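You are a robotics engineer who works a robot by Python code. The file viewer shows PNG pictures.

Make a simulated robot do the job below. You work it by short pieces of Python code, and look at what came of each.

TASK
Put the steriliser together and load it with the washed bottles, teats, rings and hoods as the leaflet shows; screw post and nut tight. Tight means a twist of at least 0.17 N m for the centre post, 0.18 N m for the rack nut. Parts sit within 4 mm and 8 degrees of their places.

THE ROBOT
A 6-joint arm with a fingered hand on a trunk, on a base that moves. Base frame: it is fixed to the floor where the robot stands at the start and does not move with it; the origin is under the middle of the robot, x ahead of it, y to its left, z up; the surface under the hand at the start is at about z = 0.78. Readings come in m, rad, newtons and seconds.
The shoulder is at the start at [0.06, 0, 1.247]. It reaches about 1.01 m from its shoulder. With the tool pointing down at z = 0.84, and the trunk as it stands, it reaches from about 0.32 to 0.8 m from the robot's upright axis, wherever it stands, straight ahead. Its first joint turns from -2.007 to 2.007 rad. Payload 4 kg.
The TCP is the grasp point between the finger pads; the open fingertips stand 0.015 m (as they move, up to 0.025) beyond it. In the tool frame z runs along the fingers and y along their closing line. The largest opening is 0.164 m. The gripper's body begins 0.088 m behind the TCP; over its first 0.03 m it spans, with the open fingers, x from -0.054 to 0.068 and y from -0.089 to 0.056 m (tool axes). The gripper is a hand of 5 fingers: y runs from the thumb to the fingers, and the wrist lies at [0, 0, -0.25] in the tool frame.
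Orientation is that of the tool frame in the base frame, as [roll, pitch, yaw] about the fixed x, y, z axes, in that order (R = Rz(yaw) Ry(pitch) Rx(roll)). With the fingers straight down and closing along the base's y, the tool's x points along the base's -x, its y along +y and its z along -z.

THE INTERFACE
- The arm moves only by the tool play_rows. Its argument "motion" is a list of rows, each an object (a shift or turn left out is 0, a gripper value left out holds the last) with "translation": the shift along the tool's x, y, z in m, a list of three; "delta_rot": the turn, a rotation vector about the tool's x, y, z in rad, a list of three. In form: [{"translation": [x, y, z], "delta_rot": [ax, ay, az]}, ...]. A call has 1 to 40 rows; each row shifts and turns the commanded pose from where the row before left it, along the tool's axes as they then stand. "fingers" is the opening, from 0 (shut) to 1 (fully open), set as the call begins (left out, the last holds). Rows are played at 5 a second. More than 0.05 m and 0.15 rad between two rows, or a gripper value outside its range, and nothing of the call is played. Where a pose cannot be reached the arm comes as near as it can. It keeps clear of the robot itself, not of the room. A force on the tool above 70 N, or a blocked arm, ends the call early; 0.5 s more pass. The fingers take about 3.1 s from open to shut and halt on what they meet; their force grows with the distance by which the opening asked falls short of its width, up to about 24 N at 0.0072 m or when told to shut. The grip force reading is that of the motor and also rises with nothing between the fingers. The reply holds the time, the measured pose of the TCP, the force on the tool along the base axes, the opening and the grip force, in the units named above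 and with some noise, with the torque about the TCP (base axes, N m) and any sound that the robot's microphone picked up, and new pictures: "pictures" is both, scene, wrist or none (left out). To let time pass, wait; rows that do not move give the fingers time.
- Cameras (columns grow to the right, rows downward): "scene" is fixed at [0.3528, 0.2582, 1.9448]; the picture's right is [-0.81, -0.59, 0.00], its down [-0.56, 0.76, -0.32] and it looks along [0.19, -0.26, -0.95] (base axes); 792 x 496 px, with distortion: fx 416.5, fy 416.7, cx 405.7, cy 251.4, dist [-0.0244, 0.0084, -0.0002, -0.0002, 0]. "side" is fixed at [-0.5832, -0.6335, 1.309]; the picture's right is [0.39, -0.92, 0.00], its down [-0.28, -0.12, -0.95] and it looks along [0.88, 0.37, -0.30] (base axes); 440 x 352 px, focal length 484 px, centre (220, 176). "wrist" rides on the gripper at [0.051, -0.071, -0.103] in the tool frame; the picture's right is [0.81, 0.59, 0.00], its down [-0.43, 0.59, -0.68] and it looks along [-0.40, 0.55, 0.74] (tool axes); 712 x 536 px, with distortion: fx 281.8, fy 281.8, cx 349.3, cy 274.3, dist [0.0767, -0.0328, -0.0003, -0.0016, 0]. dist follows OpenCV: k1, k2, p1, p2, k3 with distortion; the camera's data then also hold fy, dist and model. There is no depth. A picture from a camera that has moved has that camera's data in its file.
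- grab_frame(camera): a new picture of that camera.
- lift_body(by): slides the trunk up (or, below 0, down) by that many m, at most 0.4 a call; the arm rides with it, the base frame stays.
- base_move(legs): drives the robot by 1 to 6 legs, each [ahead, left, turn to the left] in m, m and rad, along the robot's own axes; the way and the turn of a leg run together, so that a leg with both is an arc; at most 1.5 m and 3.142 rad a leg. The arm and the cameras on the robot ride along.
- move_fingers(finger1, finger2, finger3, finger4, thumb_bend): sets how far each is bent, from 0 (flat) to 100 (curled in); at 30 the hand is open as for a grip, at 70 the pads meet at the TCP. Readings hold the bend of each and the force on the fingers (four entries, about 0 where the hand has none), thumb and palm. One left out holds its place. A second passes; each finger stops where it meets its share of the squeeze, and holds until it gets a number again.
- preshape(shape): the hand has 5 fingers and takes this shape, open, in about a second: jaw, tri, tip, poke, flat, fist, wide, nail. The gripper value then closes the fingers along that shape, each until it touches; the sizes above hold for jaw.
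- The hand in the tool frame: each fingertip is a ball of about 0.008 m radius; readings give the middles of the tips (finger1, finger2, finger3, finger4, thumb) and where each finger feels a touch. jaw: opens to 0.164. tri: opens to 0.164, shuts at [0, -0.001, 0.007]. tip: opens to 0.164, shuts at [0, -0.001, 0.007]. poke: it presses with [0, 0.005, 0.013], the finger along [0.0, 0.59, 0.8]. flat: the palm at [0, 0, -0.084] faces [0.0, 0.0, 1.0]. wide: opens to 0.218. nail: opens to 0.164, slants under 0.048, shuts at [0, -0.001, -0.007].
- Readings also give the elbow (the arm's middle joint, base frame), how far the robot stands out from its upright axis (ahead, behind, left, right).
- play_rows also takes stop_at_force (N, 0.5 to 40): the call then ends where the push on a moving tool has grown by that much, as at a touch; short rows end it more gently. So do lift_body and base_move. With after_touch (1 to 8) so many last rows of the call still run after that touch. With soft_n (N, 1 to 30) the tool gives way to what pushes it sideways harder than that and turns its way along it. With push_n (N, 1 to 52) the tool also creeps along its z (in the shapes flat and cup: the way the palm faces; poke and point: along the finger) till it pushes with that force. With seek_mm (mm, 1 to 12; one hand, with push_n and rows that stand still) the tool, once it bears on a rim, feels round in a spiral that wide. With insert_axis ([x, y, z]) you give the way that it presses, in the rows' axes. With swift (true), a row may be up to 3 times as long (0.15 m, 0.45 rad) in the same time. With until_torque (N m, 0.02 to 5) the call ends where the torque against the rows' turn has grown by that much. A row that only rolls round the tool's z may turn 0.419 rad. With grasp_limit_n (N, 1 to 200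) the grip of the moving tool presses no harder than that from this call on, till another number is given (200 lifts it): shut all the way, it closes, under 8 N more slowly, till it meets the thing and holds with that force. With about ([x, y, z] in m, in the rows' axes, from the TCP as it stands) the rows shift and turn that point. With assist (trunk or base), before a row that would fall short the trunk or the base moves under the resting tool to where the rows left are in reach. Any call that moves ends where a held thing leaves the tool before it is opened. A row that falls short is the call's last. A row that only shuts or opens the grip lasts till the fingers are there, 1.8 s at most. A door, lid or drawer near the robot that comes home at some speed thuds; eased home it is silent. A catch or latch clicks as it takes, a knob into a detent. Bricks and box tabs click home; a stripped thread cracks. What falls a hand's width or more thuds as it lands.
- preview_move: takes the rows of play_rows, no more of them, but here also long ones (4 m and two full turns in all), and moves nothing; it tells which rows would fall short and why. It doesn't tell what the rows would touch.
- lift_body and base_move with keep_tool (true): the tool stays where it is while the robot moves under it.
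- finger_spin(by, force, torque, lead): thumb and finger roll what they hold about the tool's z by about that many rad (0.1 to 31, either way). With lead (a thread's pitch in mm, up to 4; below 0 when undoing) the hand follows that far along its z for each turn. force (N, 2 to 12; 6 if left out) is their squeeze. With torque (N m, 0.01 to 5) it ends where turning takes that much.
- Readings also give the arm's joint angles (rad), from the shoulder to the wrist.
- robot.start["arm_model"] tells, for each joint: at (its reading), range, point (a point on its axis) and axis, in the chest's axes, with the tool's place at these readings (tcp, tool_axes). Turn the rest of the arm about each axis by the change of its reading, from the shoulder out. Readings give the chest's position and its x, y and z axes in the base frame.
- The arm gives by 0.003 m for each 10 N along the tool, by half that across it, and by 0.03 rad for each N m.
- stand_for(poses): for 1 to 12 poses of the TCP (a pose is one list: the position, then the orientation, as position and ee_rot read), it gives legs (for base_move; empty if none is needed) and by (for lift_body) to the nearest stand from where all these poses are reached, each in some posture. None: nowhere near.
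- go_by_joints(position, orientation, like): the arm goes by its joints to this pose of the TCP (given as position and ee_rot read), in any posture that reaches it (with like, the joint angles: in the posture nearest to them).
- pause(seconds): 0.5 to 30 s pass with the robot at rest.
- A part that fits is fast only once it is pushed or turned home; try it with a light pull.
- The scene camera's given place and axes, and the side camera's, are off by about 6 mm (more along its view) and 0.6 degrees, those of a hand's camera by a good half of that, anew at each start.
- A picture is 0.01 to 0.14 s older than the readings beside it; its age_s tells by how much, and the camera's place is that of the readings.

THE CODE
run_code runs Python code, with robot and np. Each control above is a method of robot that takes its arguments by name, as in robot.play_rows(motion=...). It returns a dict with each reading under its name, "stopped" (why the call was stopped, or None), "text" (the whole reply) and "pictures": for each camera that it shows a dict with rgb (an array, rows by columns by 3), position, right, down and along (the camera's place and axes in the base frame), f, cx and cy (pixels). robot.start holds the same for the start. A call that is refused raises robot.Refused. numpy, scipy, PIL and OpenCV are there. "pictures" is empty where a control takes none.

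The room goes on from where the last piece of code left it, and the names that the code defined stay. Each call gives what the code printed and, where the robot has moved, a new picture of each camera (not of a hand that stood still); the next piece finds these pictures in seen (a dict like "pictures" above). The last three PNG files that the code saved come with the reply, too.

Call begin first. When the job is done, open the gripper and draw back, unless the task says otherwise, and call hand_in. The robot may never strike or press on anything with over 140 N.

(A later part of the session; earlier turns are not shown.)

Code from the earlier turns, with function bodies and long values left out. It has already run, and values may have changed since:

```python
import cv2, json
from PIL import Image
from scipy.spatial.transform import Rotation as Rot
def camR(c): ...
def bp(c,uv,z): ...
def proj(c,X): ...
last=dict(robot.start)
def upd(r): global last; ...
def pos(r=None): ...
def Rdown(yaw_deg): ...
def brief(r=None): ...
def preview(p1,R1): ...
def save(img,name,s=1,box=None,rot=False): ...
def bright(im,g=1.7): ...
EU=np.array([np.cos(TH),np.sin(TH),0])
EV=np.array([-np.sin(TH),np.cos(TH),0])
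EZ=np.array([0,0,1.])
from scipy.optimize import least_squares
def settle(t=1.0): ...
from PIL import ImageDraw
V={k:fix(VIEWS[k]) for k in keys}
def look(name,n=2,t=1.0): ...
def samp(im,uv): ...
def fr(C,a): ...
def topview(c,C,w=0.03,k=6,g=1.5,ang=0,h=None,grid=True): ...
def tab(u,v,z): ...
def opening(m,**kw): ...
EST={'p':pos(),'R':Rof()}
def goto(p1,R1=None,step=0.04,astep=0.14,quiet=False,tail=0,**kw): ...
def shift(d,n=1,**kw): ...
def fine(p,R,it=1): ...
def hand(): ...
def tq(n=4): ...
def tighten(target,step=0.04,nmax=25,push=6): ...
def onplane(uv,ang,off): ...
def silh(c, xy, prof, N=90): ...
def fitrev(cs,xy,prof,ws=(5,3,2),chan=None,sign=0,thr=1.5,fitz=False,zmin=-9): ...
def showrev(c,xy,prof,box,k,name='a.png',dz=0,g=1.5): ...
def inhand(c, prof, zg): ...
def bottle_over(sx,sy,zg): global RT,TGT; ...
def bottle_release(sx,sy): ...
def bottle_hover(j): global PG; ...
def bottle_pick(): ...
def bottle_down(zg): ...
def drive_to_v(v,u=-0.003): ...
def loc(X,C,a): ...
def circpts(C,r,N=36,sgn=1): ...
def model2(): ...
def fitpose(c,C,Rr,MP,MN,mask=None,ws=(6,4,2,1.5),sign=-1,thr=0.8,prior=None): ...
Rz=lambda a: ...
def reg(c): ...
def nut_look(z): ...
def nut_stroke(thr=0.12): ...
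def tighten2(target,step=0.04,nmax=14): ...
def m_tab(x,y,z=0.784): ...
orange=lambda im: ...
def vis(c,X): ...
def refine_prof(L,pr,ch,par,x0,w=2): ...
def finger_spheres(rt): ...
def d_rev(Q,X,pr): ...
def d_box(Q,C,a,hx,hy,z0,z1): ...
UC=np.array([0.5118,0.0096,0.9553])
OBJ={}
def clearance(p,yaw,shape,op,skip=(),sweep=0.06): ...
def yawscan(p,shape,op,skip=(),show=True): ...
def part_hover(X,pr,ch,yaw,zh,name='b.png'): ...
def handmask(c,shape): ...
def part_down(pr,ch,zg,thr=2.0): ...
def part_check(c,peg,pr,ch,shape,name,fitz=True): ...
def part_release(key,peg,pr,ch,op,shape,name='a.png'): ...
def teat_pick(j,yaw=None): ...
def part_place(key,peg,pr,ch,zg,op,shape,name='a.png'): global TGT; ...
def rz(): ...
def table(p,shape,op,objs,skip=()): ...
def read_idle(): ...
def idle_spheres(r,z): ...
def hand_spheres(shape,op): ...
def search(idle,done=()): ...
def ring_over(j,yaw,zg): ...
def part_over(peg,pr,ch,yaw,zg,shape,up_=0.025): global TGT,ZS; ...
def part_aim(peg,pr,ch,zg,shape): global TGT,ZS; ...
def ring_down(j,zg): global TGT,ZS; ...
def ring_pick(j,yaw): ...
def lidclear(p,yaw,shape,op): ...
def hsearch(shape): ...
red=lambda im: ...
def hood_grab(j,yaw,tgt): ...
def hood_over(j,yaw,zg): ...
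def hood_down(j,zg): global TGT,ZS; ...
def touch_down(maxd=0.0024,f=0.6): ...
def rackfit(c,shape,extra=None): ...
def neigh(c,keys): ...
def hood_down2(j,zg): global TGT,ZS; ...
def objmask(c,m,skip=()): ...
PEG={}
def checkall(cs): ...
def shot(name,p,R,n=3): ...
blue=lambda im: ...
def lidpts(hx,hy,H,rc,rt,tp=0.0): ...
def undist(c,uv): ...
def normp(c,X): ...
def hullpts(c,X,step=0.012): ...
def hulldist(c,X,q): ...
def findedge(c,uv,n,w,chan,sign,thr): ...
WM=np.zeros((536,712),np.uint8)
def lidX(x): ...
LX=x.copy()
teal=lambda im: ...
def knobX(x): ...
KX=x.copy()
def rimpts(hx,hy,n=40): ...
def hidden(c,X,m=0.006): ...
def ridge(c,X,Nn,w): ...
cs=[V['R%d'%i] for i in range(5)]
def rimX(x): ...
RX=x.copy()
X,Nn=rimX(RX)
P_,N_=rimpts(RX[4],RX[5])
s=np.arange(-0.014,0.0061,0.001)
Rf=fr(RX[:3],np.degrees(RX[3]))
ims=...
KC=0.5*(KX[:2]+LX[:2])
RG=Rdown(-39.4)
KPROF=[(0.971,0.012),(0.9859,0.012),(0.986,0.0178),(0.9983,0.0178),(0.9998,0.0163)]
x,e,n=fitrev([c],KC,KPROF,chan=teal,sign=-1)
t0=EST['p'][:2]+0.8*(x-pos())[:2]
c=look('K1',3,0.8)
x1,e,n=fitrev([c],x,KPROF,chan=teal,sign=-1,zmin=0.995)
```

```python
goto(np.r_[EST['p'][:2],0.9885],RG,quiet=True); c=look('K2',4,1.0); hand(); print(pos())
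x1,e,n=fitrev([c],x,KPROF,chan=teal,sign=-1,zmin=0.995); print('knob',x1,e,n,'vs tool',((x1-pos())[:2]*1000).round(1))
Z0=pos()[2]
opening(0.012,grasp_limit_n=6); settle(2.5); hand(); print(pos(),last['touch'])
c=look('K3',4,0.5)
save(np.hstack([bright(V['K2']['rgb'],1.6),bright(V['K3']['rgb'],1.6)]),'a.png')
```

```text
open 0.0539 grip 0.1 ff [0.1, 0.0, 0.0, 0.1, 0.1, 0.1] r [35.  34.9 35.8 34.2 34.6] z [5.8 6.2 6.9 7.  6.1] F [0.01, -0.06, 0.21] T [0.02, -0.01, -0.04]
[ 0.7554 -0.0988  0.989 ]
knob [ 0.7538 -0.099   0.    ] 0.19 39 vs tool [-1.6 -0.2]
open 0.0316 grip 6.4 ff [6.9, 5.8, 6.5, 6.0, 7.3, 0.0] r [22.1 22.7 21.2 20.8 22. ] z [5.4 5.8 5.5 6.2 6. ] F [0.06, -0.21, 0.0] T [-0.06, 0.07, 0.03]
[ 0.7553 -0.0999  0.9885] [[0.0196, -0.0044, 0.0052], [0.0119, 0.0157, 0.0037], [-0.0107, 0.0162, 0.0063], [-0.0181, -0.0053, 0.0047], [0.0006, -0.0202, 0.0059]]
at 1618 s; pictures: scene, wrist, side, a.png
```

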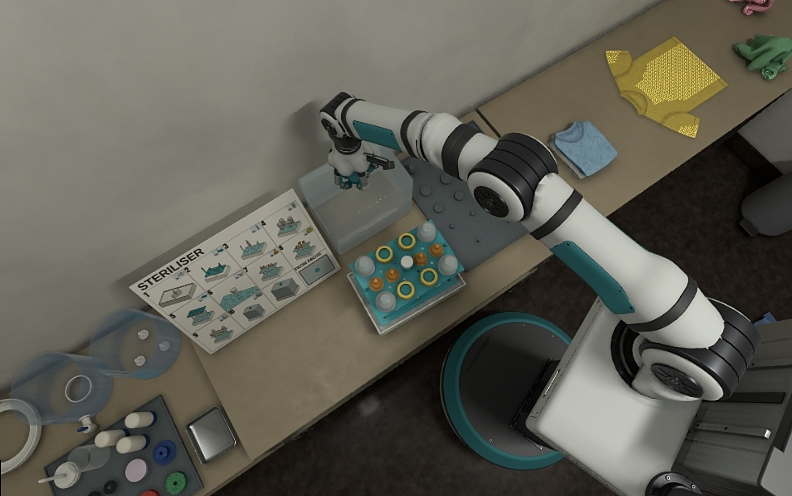

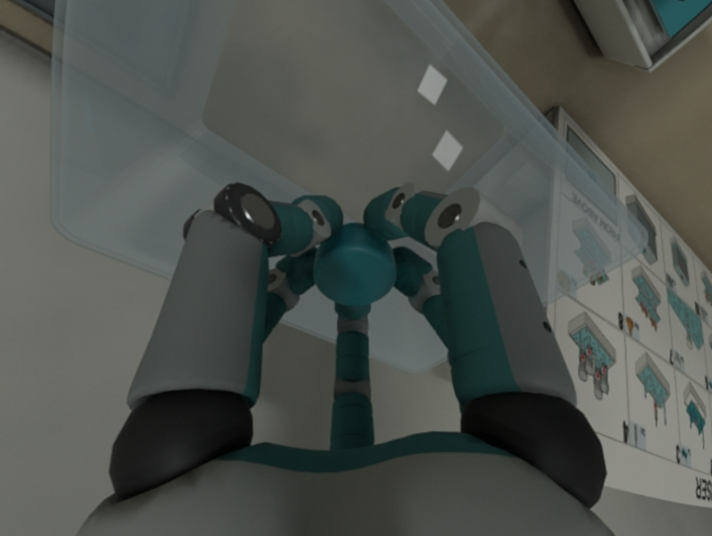

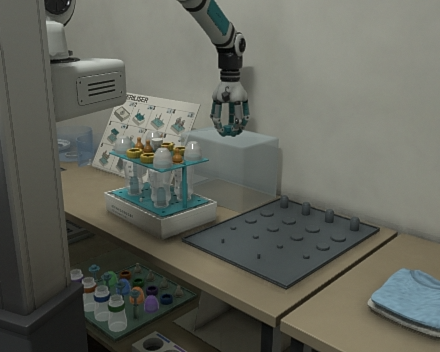

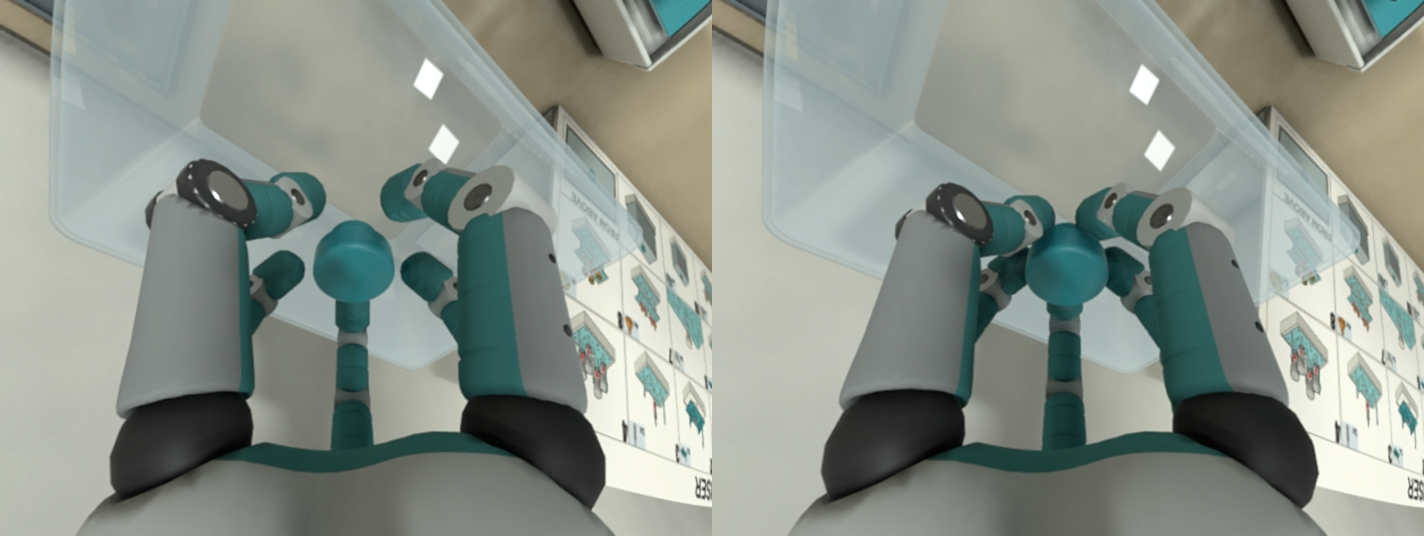

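```python
print('before',tq())
shift([0,0,0.012],6); print('lifted',tq()); hand()
shift(-0.012*EU-0.004*EV+0.008*EZ,6); c=look('K4',4,1.5); hand(); print(tq()); brief()
save(np.hstack([bright(V['K3']['rgb'],1.6),bright(V['K4']['rgb'],1.6)]),'a.png')
```

```text
before (array([-0.01 ,  0.   ,  0.005]), array([ 0.05, -0.  , -0.11]))
lifted (array([ 0.   ,  0.002, -0.008]), array([-0.09, -0.21, -3.57]))
open 0.0324 grip 6.4 ff [7.9, 6.0, 6.5, 7.2, 7.4, 0.0] r [22.1 21.7 21.2 22.  22. ] z [5.4 4.9 5.5 6.  6. ] F [-0.2, -0.01, -3.67] T [-0.01, 0.03, 0.0]
open 0.0324 grip 6.1 ff [7.9, 6.0, 6.4, 7.3, 7.4, 0.0] r [22.1 21.7 21.2 22.  22. ] z [5.4 4.9 5.5 6.  6. ] F [0.01, 0.08, -3.84] T [0.0, -0.01, 0.0]
(array([-0.008, -0.008,  0.   ]), array([-0.06, -0.18, -3.48]))
t 1629.7 p [ 0.7417 -0.1002  1.0087] yaw -39.3 z [ 0.004  0.003 -1.   ] F [-0.3, 0.0, -4.1] T [0.01, -0.03, 0.0] open 0.0317 ff [7.8, 5.1, 8.7, 7.4, 6.8, 0.0] q [0.091, 1.166, 0.0, 0.984, 0.003, 0.984, -0.976]
at 1630 s; pictures: scene, wrist, side, a.png
```

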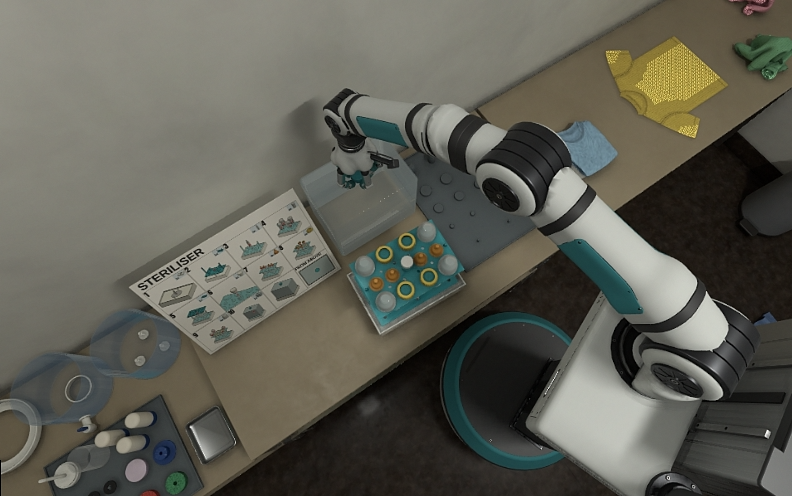

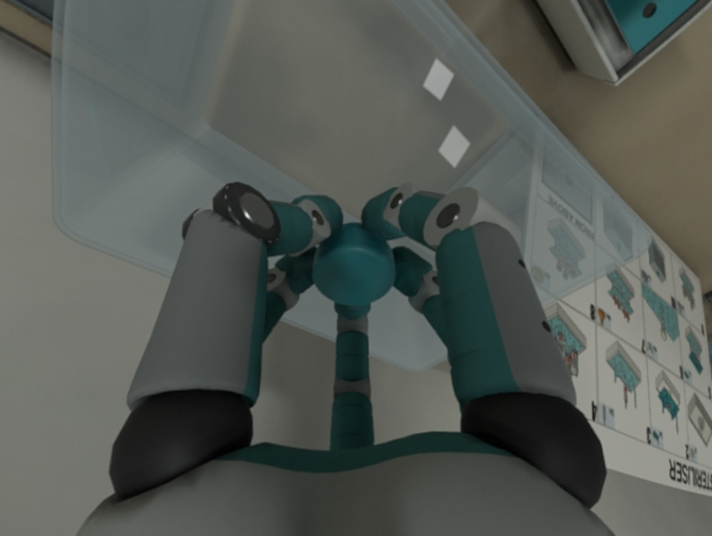

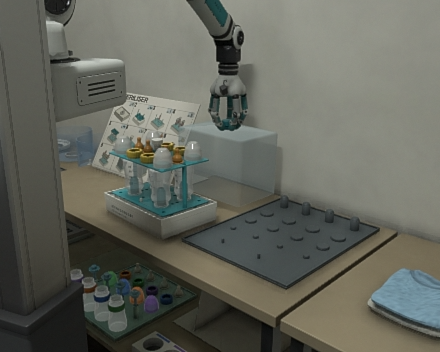

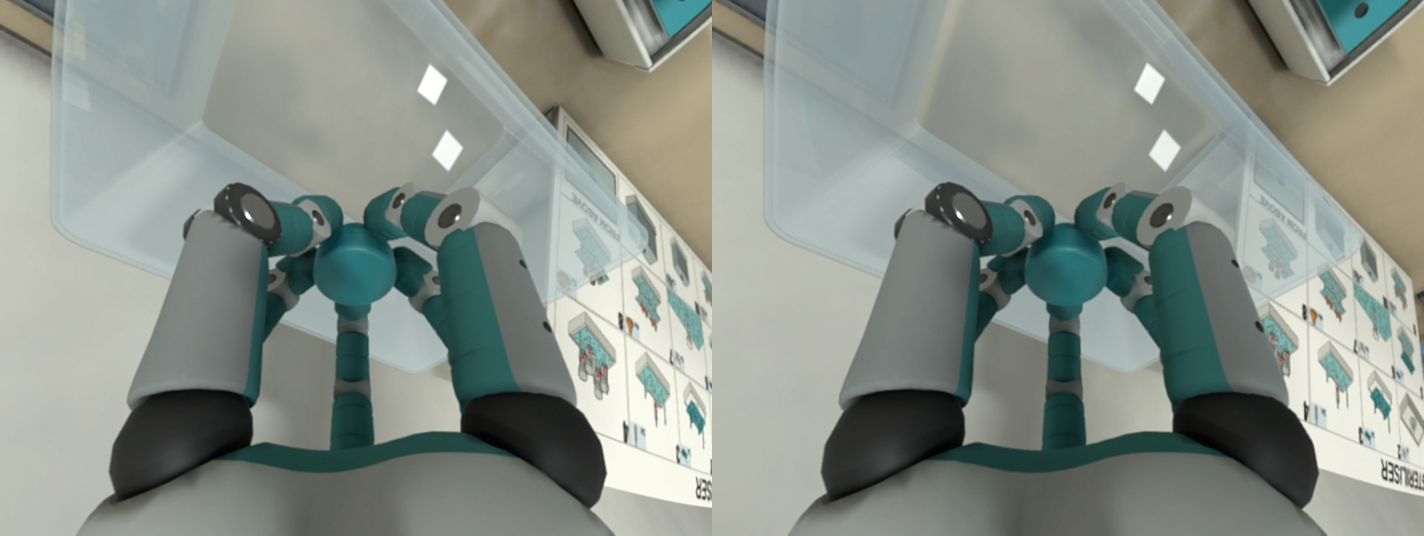

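```python
JM=np.zeros((536,712),np.uint8)
cv2.fillPoly(JM,[np.array([(100,420),(140,200),(175,150),(260,165),(330,165),(345,205),(365,205),(380,165),(440,155),(520,160),(560,210),(600,420),(600,536),(100,536)],np.int32)],1)
JM2=np.zeros((536,712),np.uint8)   # closed jaw
cv2.fillPoly(JM2,[np.array([(115,420),(175,215),(215,175),(290,190),(335,186),(352,215),(370,182),(410,176),(470,180),(525,220),(590,400),(600,536),(100,536)],np.int32)],1)
cv2.fillPoly(JM2,[np.array([(268,345),(295,305),(328,305),(328,400),(262,400)],np.int32),np.array([(378,310),(405,305),(445,355),(445,400),(378,400)],np.int32)],0)
cv2.fillPoly(JM,[np.array([(268,345),(295,305),(328,305),(328,400),(262,400)],np.int32),np.array([(378,310),(405,305),(445,355),(445,400),(378,400)],np.int32)],0)
LP0=lidpts(*LX[3:9])
def lidT(y,R0): return y[:3],Rot.from_rotvec(y[3:6]).as_matrix()@R0
def inner(hx,hy,n=50):
    P_=[];N_=[]
    for s in(1,-1):
        for t in np.linspace(-1,1,n): P_.append([s*hx,t*(hy-0.012),0]);N_.append([s,0,0])
        for t in np.linspace(-1,1,int(n*0.7)): P_.append([t*(hx-0.012),s*hy,0]);N_.append([0,s,0])
    return np.array(P_),np.array(N_,float)
def imnorm(c,X,Nn):
    uv=proj(c,X); t=proj(c,X+np.cross(Nn,EZ)*1e-3)-uv; t/=np.linalg.norm(t,axis=1,keepdims=True); n=np.c_[t[:,1],-t[:,0]]
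    return uv,n*np.sign(((proj(c,X+Nn*1e-3)-uv)*n).sum(1))[:,None]
def lidfit(c,C,R0,mask,dims,free_dims=False,level=False,ws=(6,4,3,2,2),use_inner=True,show=None,hid=False):
    y=np.r_[C,0,0,0,dims]; free=[0,1,5] if level else [0,1,2,3,4,5]
    if free_dims: free=free+[6,7]
    for w in ws:
        Cc,M=lidT(y,R0); uv,n=hullpts(c,Cc+LP0@M.T,0.01); e,ok=findedge(c,uv,n,w,blue,-1,0.8); ok&=samp(mask.astype(float),e)<0.1; q=undist(c,e[ok]); e0=e[ok]
        P_,N_=inner(*y[6:8]); X=Cc+P_@M.T; uv,n=imnorm(c,X,N_@M.T); e,ok2=findedge(c,uv,n,w,blue,1,0.6); ok2&=(samp(mask.astype(float),e)<0.1)&((X-c['position'])@camR(c)[:,2]/np.linalg.norm(X-c['position'],axis=1)>0.6)
        if hid: ok2&=~hidden(c,X,0.012)
        if not use_inner: ok2[:]=False
        def f(z):
            yy=y.copy(); yy[free]=z; Cc,M=lidT(yy,R0); P_,_=inner(*yy[6:8])
            return np.r_[hulldist(c,Cc+LP0@M.T,q),((proj(c,Cc+P_[ok2]@M.T)-e[ok2])*n[ok2]).sum(1) if ok2.any() else []]
        s=least_squares(f,y[free],loss='cauchy',f_scale=0.5,x_scale=0.001); y[free]=s.x
    Cc,M=lidT(y,R0)
    if show:
        im=Image.fromarray(bright(c['rgb'],1.6)[:420]).resize((1424,840),Image.BICUBIC); d=ImageDraw.Draw(im)
        def dots(U,col,r=0.8):
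            for u in U: u=(u+0.5)*2; d.rectangle([u[0]-r,u[1]-r,u[0]+r,u[1]+r],fill=col)
        dots(hullpts(c,Cc+LP0@M.T,0.03)[0],'red'); dots(proj(c,Cc+inner(*y[6:8])[0]@M.T)[ok2],'yellow'); im.save(show)
    r1=s.fun[:len(q)]; r2=s.fun[len(q):]
    print('lid bottom',Cc.round(4),'yaw %.2f'%np.degrees(np.arctan2(M[1,0],M[0,0])),'tilt deg',np.degrees(M[:2,2]).round(2),'dims',y[6:8].round(4),'res',np.median(abs(r1)).round(2),len(r1),np.median(abs(r2)).round(2) if len(r2) else None,len(r2))
    return Cc,M,y[6:8]
R0=Rz(np.degrees(LX[2])); C0=np.r_[LX[:2],0.78]
for k in('K0','K1','K2'):
    Cc,M,dm=lidfit(V[k],C0,R0,JM,(0.0847,0.1259),free_dims=True,level=True)
    Cc,M,_=lidfit(V[k],Cc,M,JM,dm,show='a.png')
for k in('L0','L4'): lidfit(V[k],C0,R0,WM,(0.0847,0.1259),free_dims=True,level=True)
```

```text
lid bottom [ 0.7563 -0.0999  0.78  ] yaw -20.24 tilt deg [0. 0.] dims [0.085  0.1265] res 0.23 167 0.27 83
lid bottom [ 0.7566 -0.1001  0.7807] yaw -20.20 tilt deg [-0.03  0.21] dims [0.085  0.1265] res 0.22 167 0.26 83
lid bottom [ 0.7558 -0.0992  0.78  ] yaw -20.17 tilt deg [0. 0.] dims [0.085  0.1266] res 0.25 254 0.25 72
lid bottom [ 0.7558 -0.0996  0.7798] yaw -20.16 tilt deg [-0.02  0.17] dims [0.085  0.1266] res 0.23 252 0.28 72
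lid bottom [ 0.7552 -0.0981  0.78  ] yaw -20.32 tilt deg [0. 0.] dims [0.0851 0.1264] res 0.24 264 0.26 71
lid bottom [ 0.7554 -0.0983  0.78  ] yaw -20.33 tilt deg [-0.06  0.1 ] dims [0.0851 0.1264] res 0.23 265 0.25 71
lid bottom [ 0.7556 -0.0993  0.78  ] yaw -20.09 tilt deg [0. 0.] dims [0.0862 0.1268] res 0.25 245 0.25 119
lid bottom [ 0.7556 -0.0993  0.78  ] yaw -20.03 tilt deg [0. 0.] dims [0.0856 0.1261] res 0.24 302 0.25 117
at 1630 s; pictures: a.png
```

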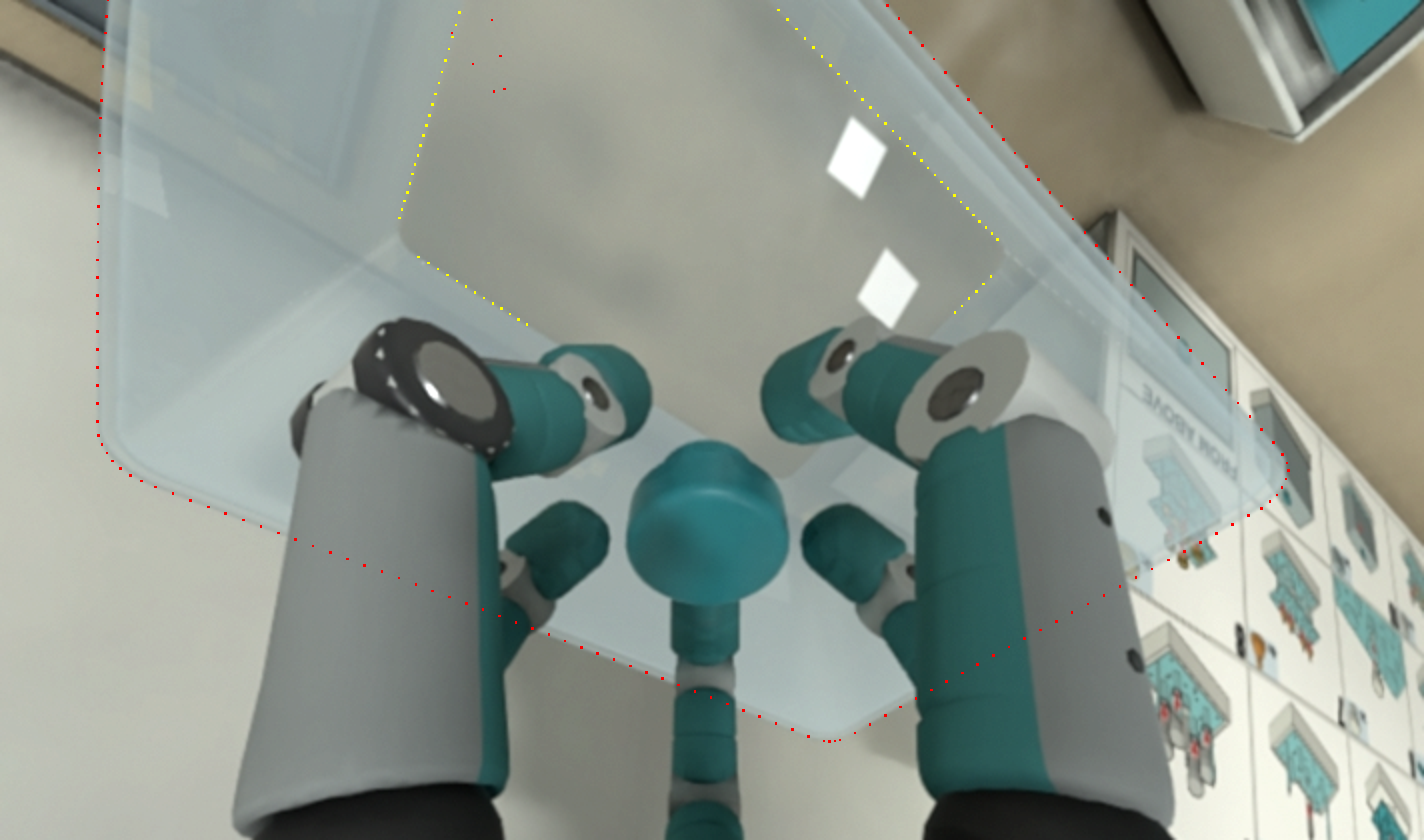

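```python
DM=(0.085,0.1265)
HAND={'p':Rdown(-39.4).T@np.array([0,0,-0.2075]),'R':Rdown(-39.4).T@R0}
def lidhand(c,show=None,upd_=True,**kw):
    Cc,M,_=lidfit(c,c['tp']+c['tR']@HAND['p'],c['tR']@HAND['R'],JM2,DM,show=show,**kw)
    p=c['tR'].T@(Cc-c['tp']); R=c['tR'].T@M; print('   in tool mm',(p*1000).round(1),'rot vs nominal deg',np.degrees(Rot.from_matrix(R@(Rdown(-39.4).T@R0).T).as_rotvec()).round(2))
    if upd_: HAND['p'],HAND['R']=p,R
    return Cc,M
lidhand(V['K3']); lidhand(V['K4'],'a.png')
goto(EST['p']-0.008*EU+0.06*EZ,step=0.008,stop_at_force=3,quiet=True); assert not last['stopped']
c=look('K5',3,1.0); lidhand(c); hand()
goto(np.r_[EST['p'][:2],1.245],step=0.012,quiet=True); c=look('K6',4,1.5); lidhand(c,'b.png'); hand(); brief()
```

```text
lid bottom [ 0.7566 -0.0972  0.7814] yaw -20.15 tilt deg [-0.41 -0.38] dims [0.085  0.1265] res 0.24 286 0.28 84
   in tool mm [  1.    2.2 207.1] rot vs nominal deg [-0.35 -0.02  0.04]
lid bottom [ 0.7416 -0.0959  0.8018] yaw -20.04 tilt deg [-0.04 -0.87] dims [0.085  0.1265] res 0.24 283 0.25 87
   in tool mm [  2.9   2.2 206.9] rot vs nominal deg [-0.44  0.58 -0.06]
lid bottom [ 0.7341 -0.0923  0.8597] yaw -19.80 tilt deg [ 0.23 -0.9 ] dims [0.085  0.1265] res 0.23 287 0.25 86
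   in tool mm [  3.7   1.8 207.1] rot vs nominal deg [-0.29  0.8  -0.3 ]
open 0.0316 grip 5.9 ff [7.3, 6.6, 5.5, 8.0, 6.8, 0.1] r [22.1 22.1 21.2 20.7 22.6] z [6.2 6.  5.5 6.7 5.6] F [0.01, -0.01, -3.38] T [0.01, -0.02, -0.04]
lid bottom [ 0.7341 -0.0934  1.0399] yaw -19.82 tilt deg [ 0.34 -0.83] dims [0.085  0.1265] res 0.23 283 0.47 71
   in tool mm [  4.    1.7 207. ] rot vs nominal deg [-0.17  0.84 -0.28]
open 0.0316 grip 6.0 ff [7.4, 6.9, 5.9, 7.8, 6.9, 0.0] r [22.7 22.1 21.2 20.7 22.6] z [5.9 6.  5.5 6.7 5.6] F [-0.11, -0.08, -3.49] T [0.01, -0.01, 0.02]
t 1638.4 p [ 0.7353 -0.0978  1.2469] yaw -39.3 z [ 0.004  0.003 -1.   ] F [-0.8, -0.3, -3.7] T [0.01, -0.01, 0.02] open 0.0316 ff [7.4, 6.9, 5.9, 7.8, 6.9, 0.0] q [0.089, 0.843, 0.0, 0.958, 0.003, 1.333, -0.974]
at 1638 s; pictures: scene, wrist, side, a.png, b.png
```

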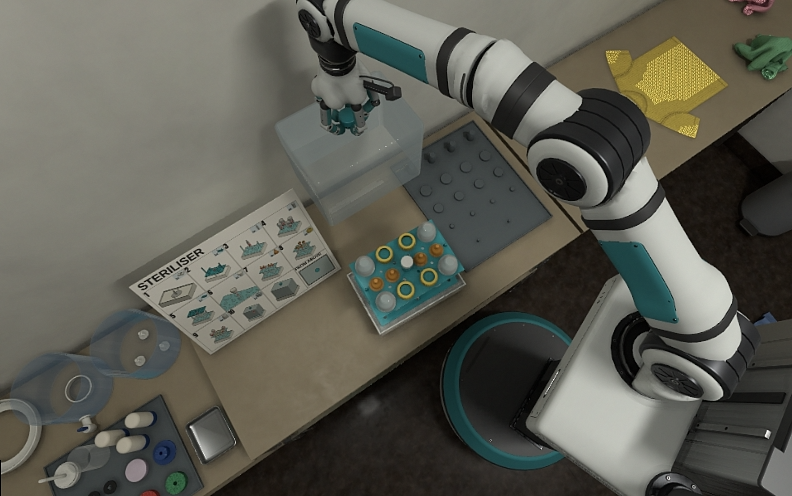

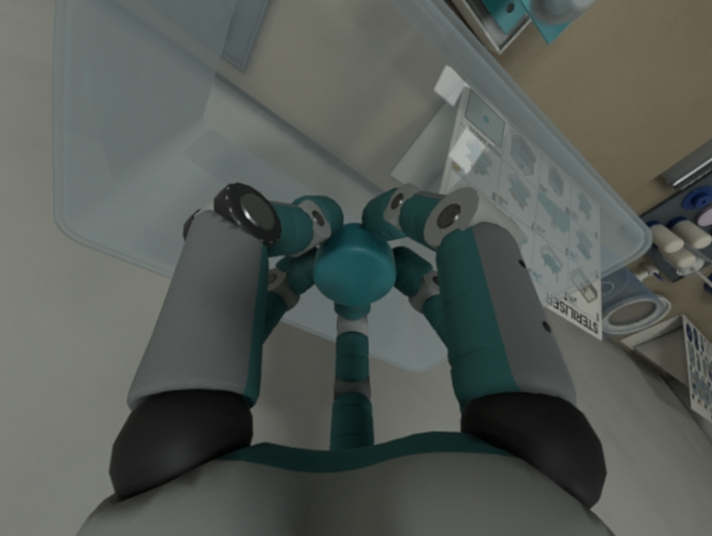

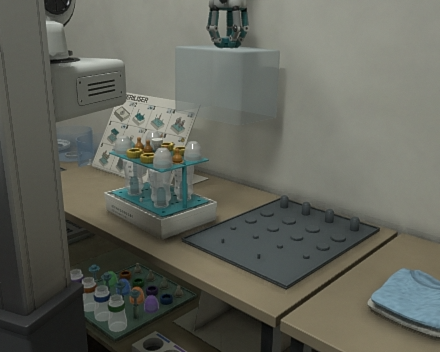

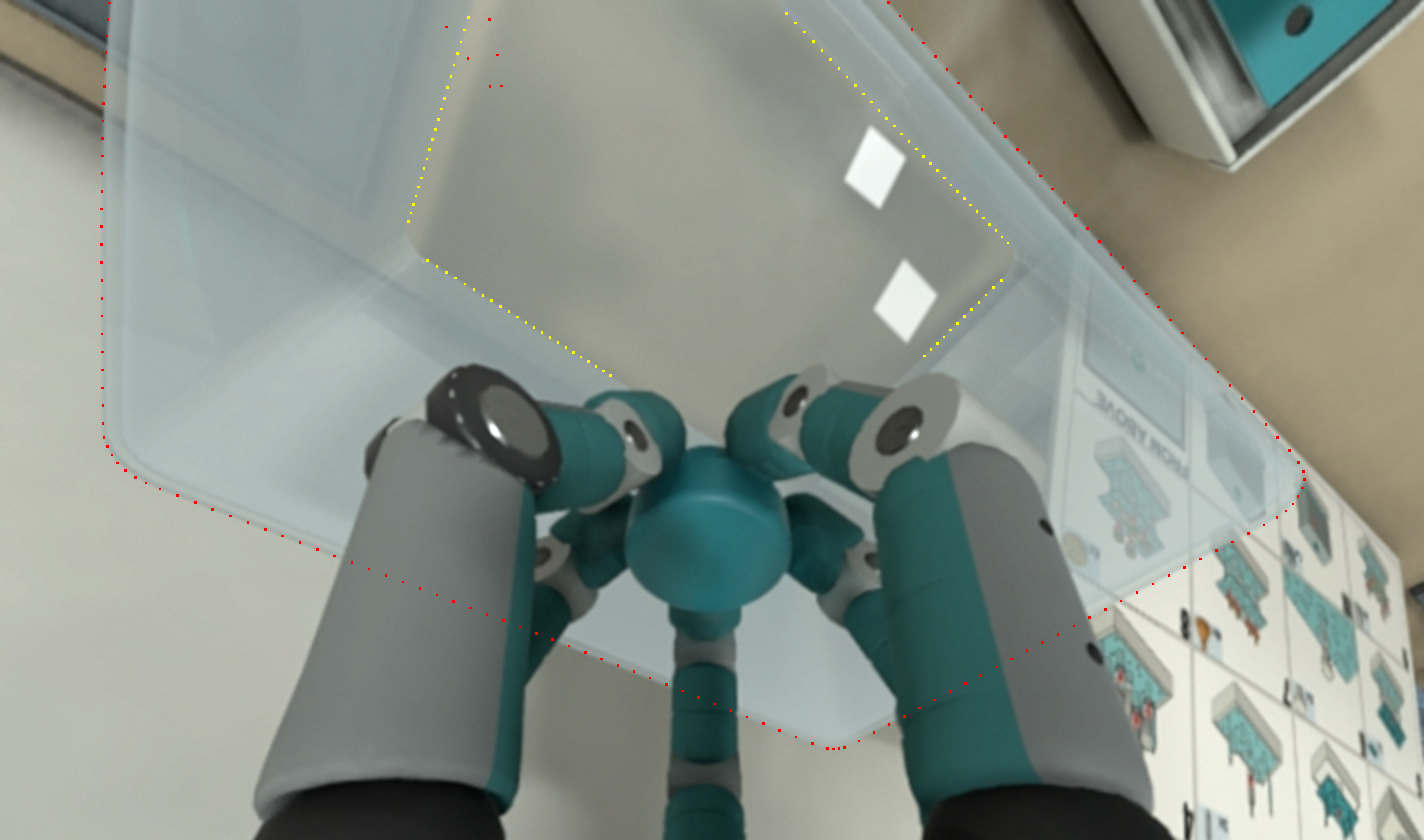

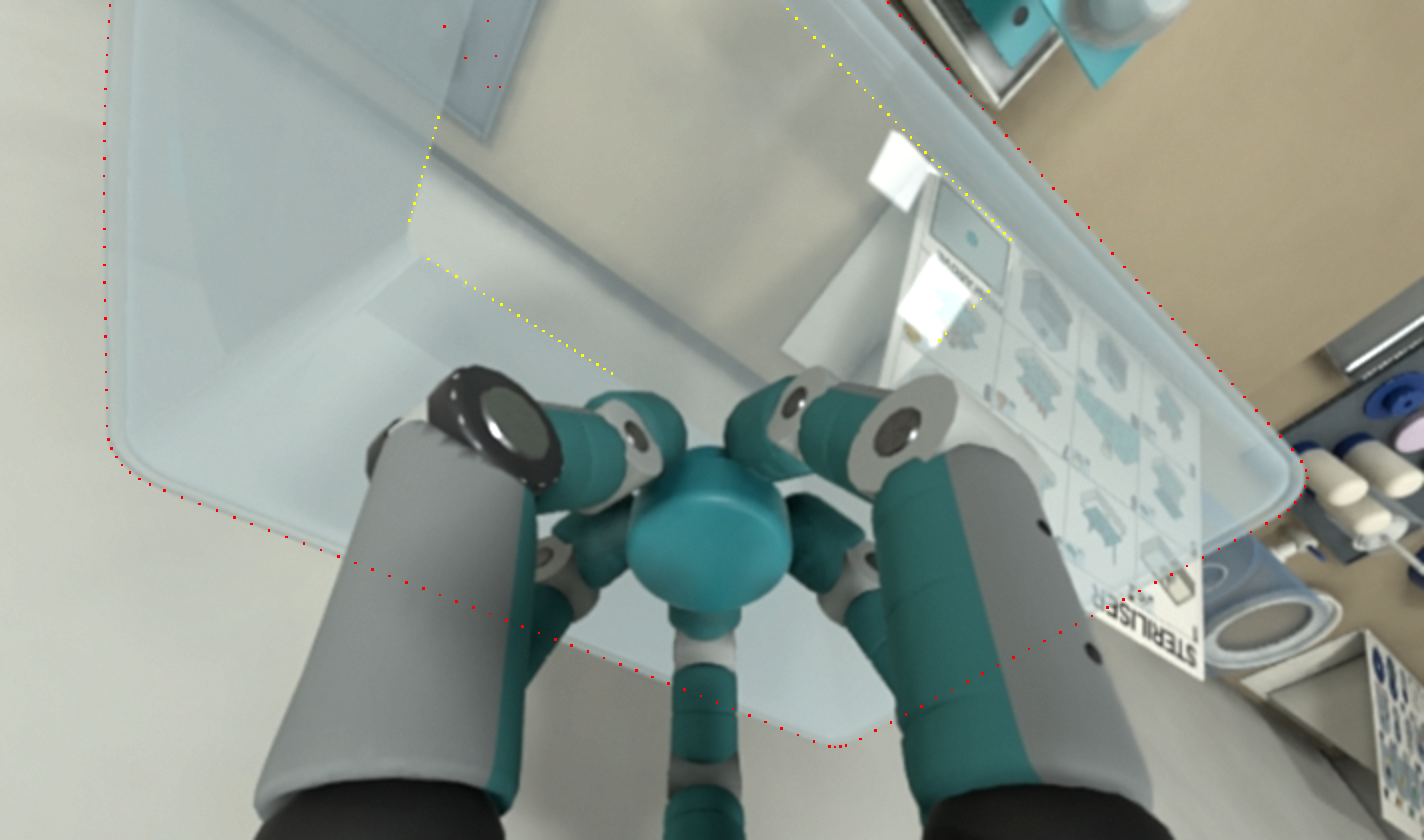

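```python
def lid_to(C,a,**kw):
    R=Rz(a)@HAND['R'].T; p=np.array(C)-R@HAND['p']; goto(p,R,quiet=True,**kw); return p,R
goto(EST['p']-0.06*EU,step=0.012,quiet=True)
p,R=lid_to(np.r_[RX[:2],1.04],-23.8,step=0.012,astep=0.02); assert not last['stopped']
print(fine(p,R)); c=look('K7',4,1.0); Cc,M=lidhand(c,'a.png',upd_=False,use_inner=False); hand(); brief()
```

```text
(array([ 1. , -1. , -0.3]), array([-0.05,  0.06,  0.04]))
lid bottom [0.5117 0.0097 1.0404] yaw -23.78 tilt deg [-0.41  0.26] dims [0.085  0.1265] res 0.23 273 None 0
   in tool mm [  2.5   1.8 207. ] rot vs nominal deg [-0.18  0.38 -0.33]
open 0.0315 grip 6.5 ff [8.6, 7.2, 8.2, 5.1, 7.7, 0.0] r [22.7 22.7 21.2 20.7 22.6] z [5.9 5.9 5.5 6.7 5.6] F [-0.16, -0.02, -3.46] T [0.0, -0.04, 0.01]
t 1646.7 p [0.5103 0.0091 1.2474] yaw -43.4 z [ 0.01  -0.011 -1.   ] F [-0.2, 0.4, -4.1] T [0.0, -0.04, 0.01] open 0.0315 ff [8.6, 7.2, 8.2, 5.1, 7.7, 0.0] q [-0.103, 0.195, 0.0, 1.951, -0.016, 0.984, -0.7]
at 1647 s; pictures: scene, wrist, side, a.png
```

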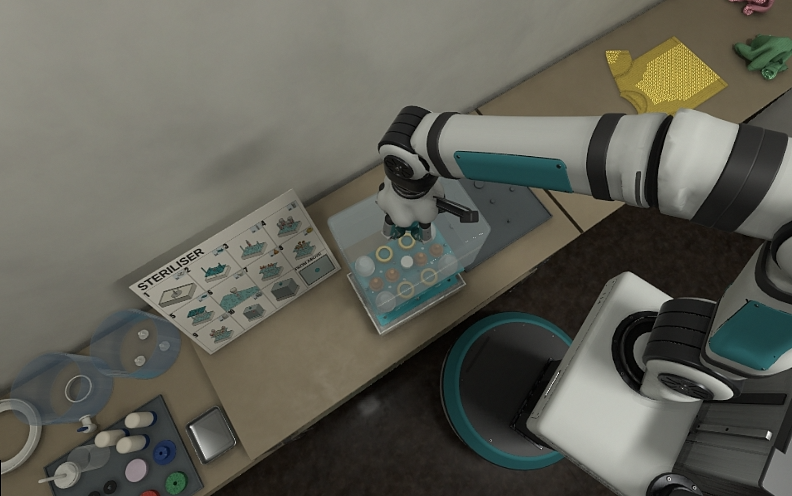

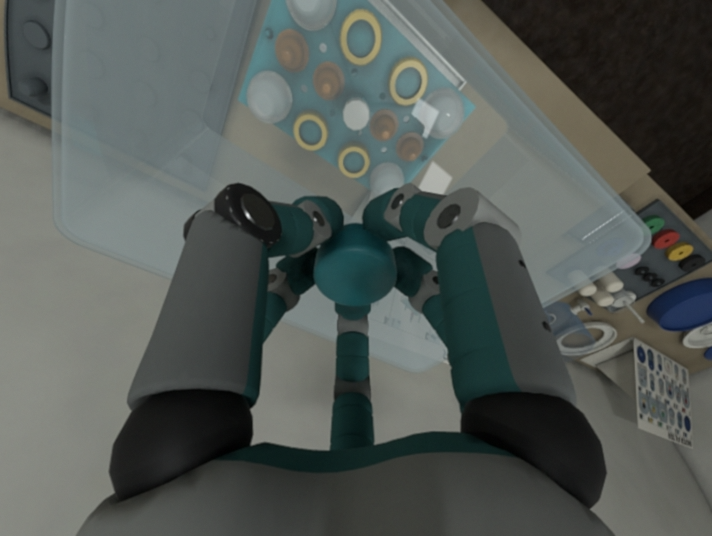

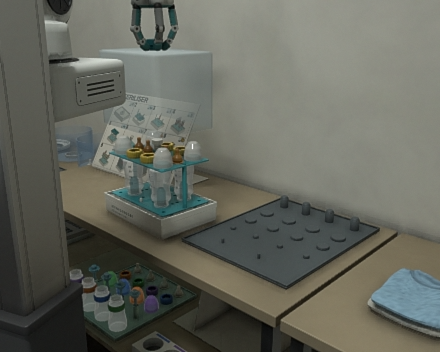

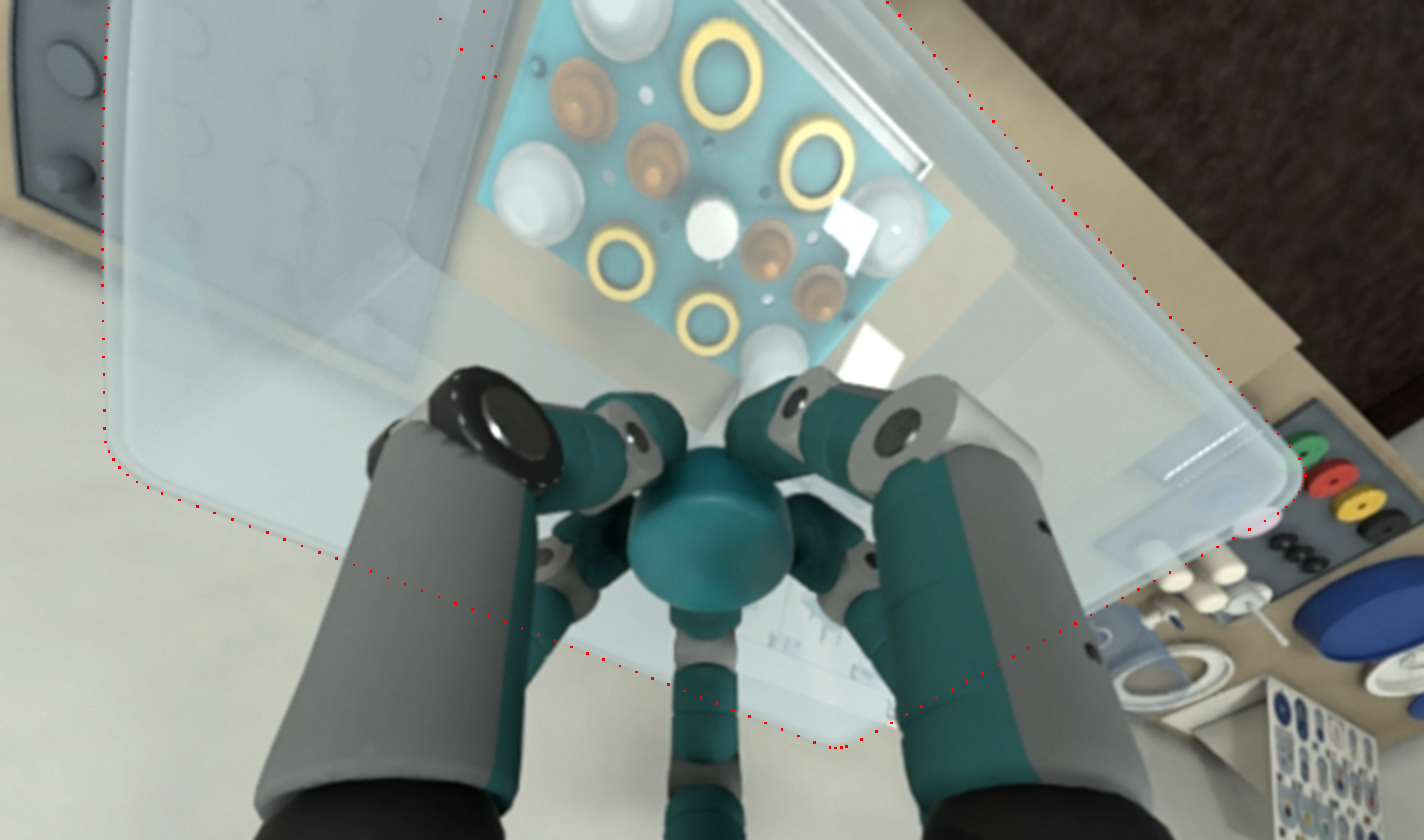

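```python
def loadoff(c,keys=('ring0','ring1','ring2','ring3','teat0','teat1','teat2','teat3')):
    D=[]
    for k in keys:
        X,pr=OBJ[k]; X=np.r_[REF[k],UC[2]]; pr2=[(z-pr[0][0]+UC[2],r) for z,r in pr]; u=proj(c,X)
        if not(20<u[1]<380) or JM2[int(u[1]),int(np.clip(u[0],0,711))]: continue
        cc=dict(c); cc['mask']=JM2
        x,e,n=fitrev([cc],X,pr2,chan=orange,sign=-1,thr=0.8)
        if n>45 and e<0.6: D.append((x-X)[:2])
    D=np.array(D); print('load off mm',(np.median(D,0)*1000).round(1),'sd',(D.std(0)*1000).round(1),len(D)); return np.median(D,0)
# reference places of the parts, from the five rim views (same frame as the rim fit)
REF={}
for k,(pg,j) in PEG.items():
    pr=OBJ[k][1]; pr2=[(z-pr[0][0]+UC[2],r) for z,r in pr]
    cs=[V['R%d'%i] for i in range(5) if proj(V['R%d'%i],pg)[1]<330]
    x,e,n=fitrev(cs,pg,pr2,chan=(red if k[:4]=='hood' else orange),sign=-1,fitz=True); REF[k]=x[:2]; print(k,((x-np.r_[pg[:2],0])*1000).round(1),e,n)
    x,e,n=fitrev(cs,pg,pr2,chan=(red if k[:4]=='hood' else orange),sign=-1); REF[k]=x[:2]
Cc,M=lidhand(V['K7'],'a.png'); d=loadoff(V['K7']); print('lid vs rim mm',((Cc[:2]-RX[:2]-d)*1000).round(1))
p,R=lid_to(np.r_[RX[:2],1.01],-23.8,step=0.006,astep=0.02,stop_at_force=2.5); assert not last['stopped']
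print(fine(p,R)); c=look('K8',4,0.5); Cc,M=lidhand(c,'a.png'); d=loadoff(c); print('lid vs rim mm',((Cc[:2]-RX[:2]-d)*1000).round(1)); hand()
```

```text
teat0 [-0.6  1.9  0.9] 0.5 356
teat1 [-0.8  1.3  0.6] 0.5 345
teat2 [-0.2  0.4  0.6] 0.5 386
teat3 [-1.2  0.7  0.5] 0.51 393
ring0 [1.3 1.4 0. ] 0.49 373
ring3 [ 0.6  1.2 -0.1] 0.5 383
ring2 [ 0.3  0.8 -0.1] 0.46 387
ring1 [ 0.9 -0.2 -0.2] 0.49 389
hoodP0 [0.8 0.9 0.9] 0.49 299
hoodP1 [ 0.2  0.2 -0.1] 0.51 370
hoodP2 [-0.1  0.8  0.3] 0.55 287
hoodP3 [0.8 0.7 0.3] 0.54 284
lid bottom [0.5112 0.0096 1.0404] yaw -23.76 tilt deg [-0.21  0.31] dims [0.085  0.1265] res 0.23 274 0.28 56
   in tool mm [  2.8   1.3 207. ] rot vs nominal deg [-0.01  0.49 -0.35]
load off mm [0.1 0.6] sd [0.4 0.2] 8
lid vs rim mm [-0.3 -0.5]
(array([-0.1,  0.6, -0. ]), array([-0.01, -0.12,  0.02]))
lid bottom [0.5106 0.0091 1.01  ] yaw -23.81 tilt deg [ 0.28 -0.04] dims [0.085  0.1265] res 0.23 257 0.48 64
   in tool mm [  3.3   1.1 207. ] rot vs nominal deg [ 0.07  0.64 -0.36]
load off mm [ 0.4 -0.7] sd [0.3 0.2] 8
lid vs rim mm [-1.2  0.3]
open 0.0315 grip 6.2 ff [8.1, 7.8, 7.7, 6.4, 7.0, 0.0] r [22.7 22.7 21.2 20.7 22.6] z [5.9 5.9 5.5 6.7 5.6] F [0.52, -0.11, -3.82] T [0.02, -0.04, -0.04]
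at 1651 s; pictures: scene, wrist, side, a.png
```

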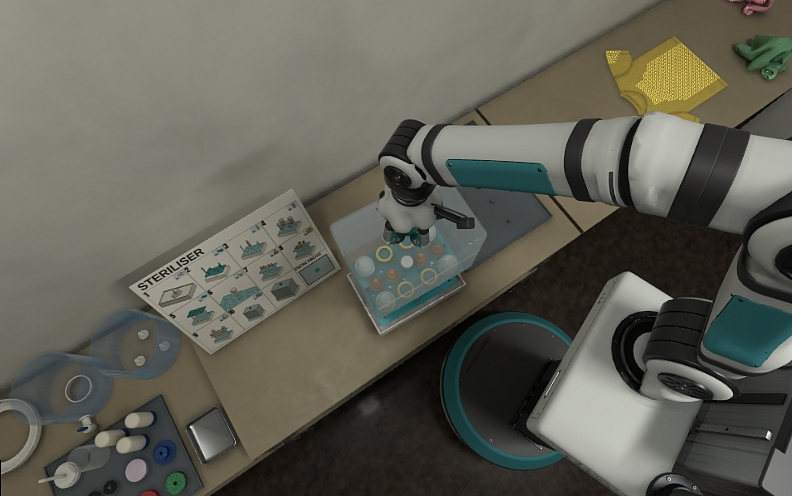

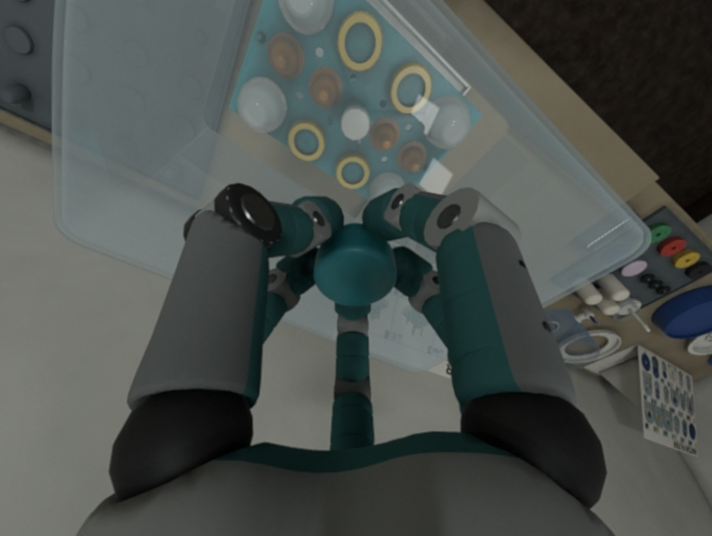

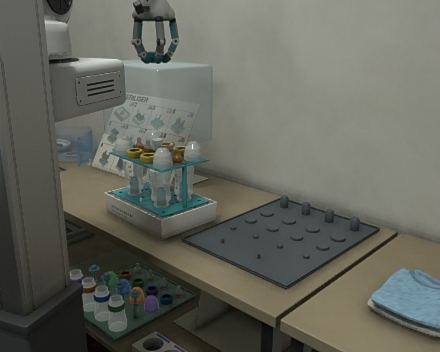

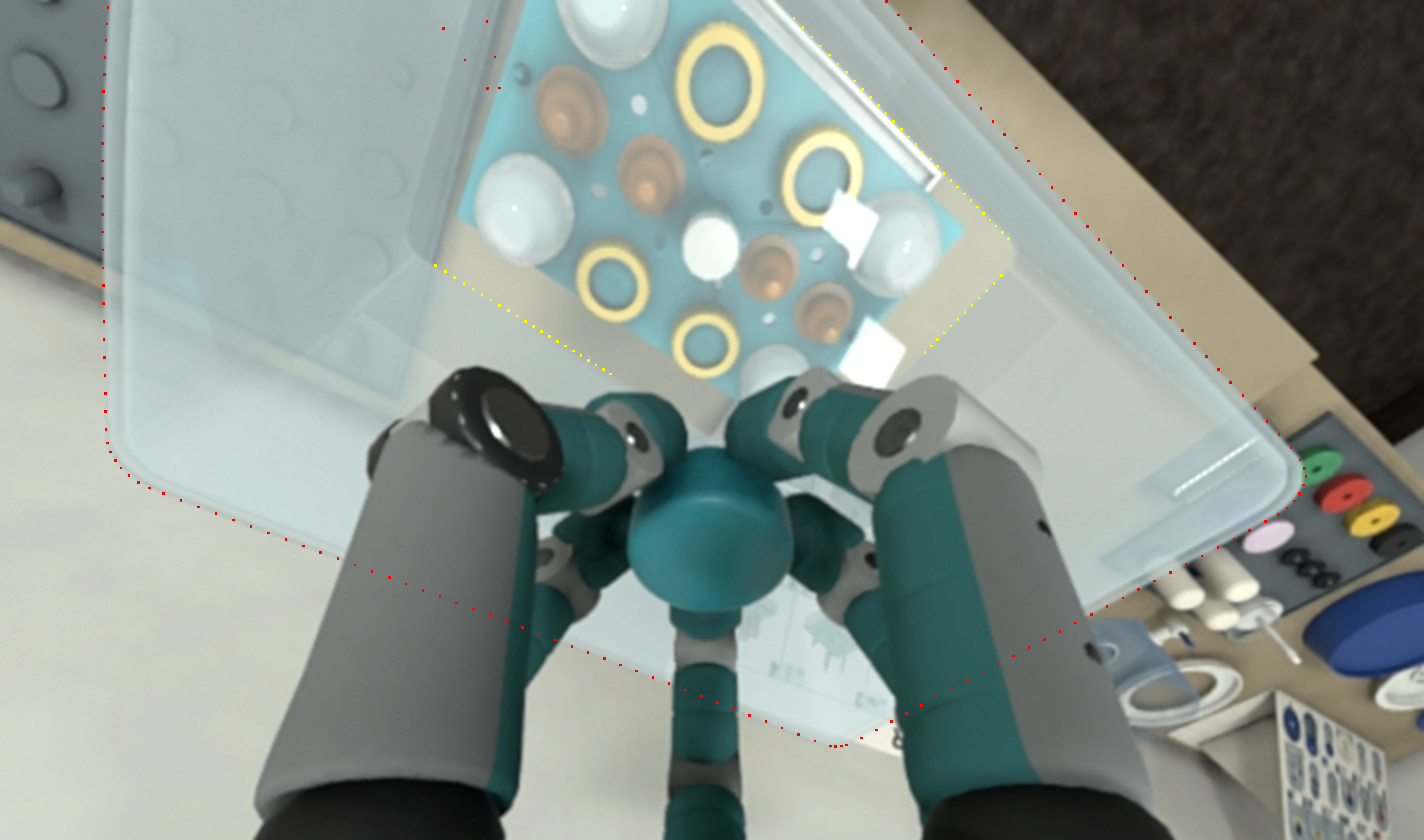

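```python
OFF=np.array([0.0005,0.0])
p,R=lid_to(np.r_[RX[:2]+OFF,0.963],-23.8,step=0.005,astep=0.02,stop_at_force=2.0); assert not last['stopped']
print(fine(p,R)); c=look('K9',4,0.5); Cc,M=lidhand(c,'a.png',upd_=False,use_inner=False); d=loadoff(c); print('lid vs rim mm',((Cc[:2]-RX[:2]-d)*1000).round(1)); hand()
save(bright(c['rgb'],1.7),'b.png',3.5,(180,0,540,230))
```

```text
(array([-0.1,  0.2,  0.5]), array([ 0.21,  0.42, -0.05]))
lid bottom [0.514  0.0087 0.9624] yaw -23.96 tilt deg [-0.55  0.16] dims [0.085  0.1265] res 0.03 242 None 0
   in tool mm [  3.1   1.6 207.1] rot vs nominal deg [-0.06  0.58 -0.15]
load off mm [-0.2 -0.3] sd [0.3 0.2] 7
lid vs rim mm [ 2.8 -0.5]
open 0.0315 grip 5.3 ff [7.9, 8.1, 8.9, 6.2, 7.3, 0.0] r [22.7 22.7 21.2 20.7 22.6] z [5.9 5.9 5.5 6.7 5.6] F [0.31, 0.05, -4.01] T [0.0, -0.03, -0.02]
at 1655 s; pictures: scene, wrist, side, a.png, b.png
```

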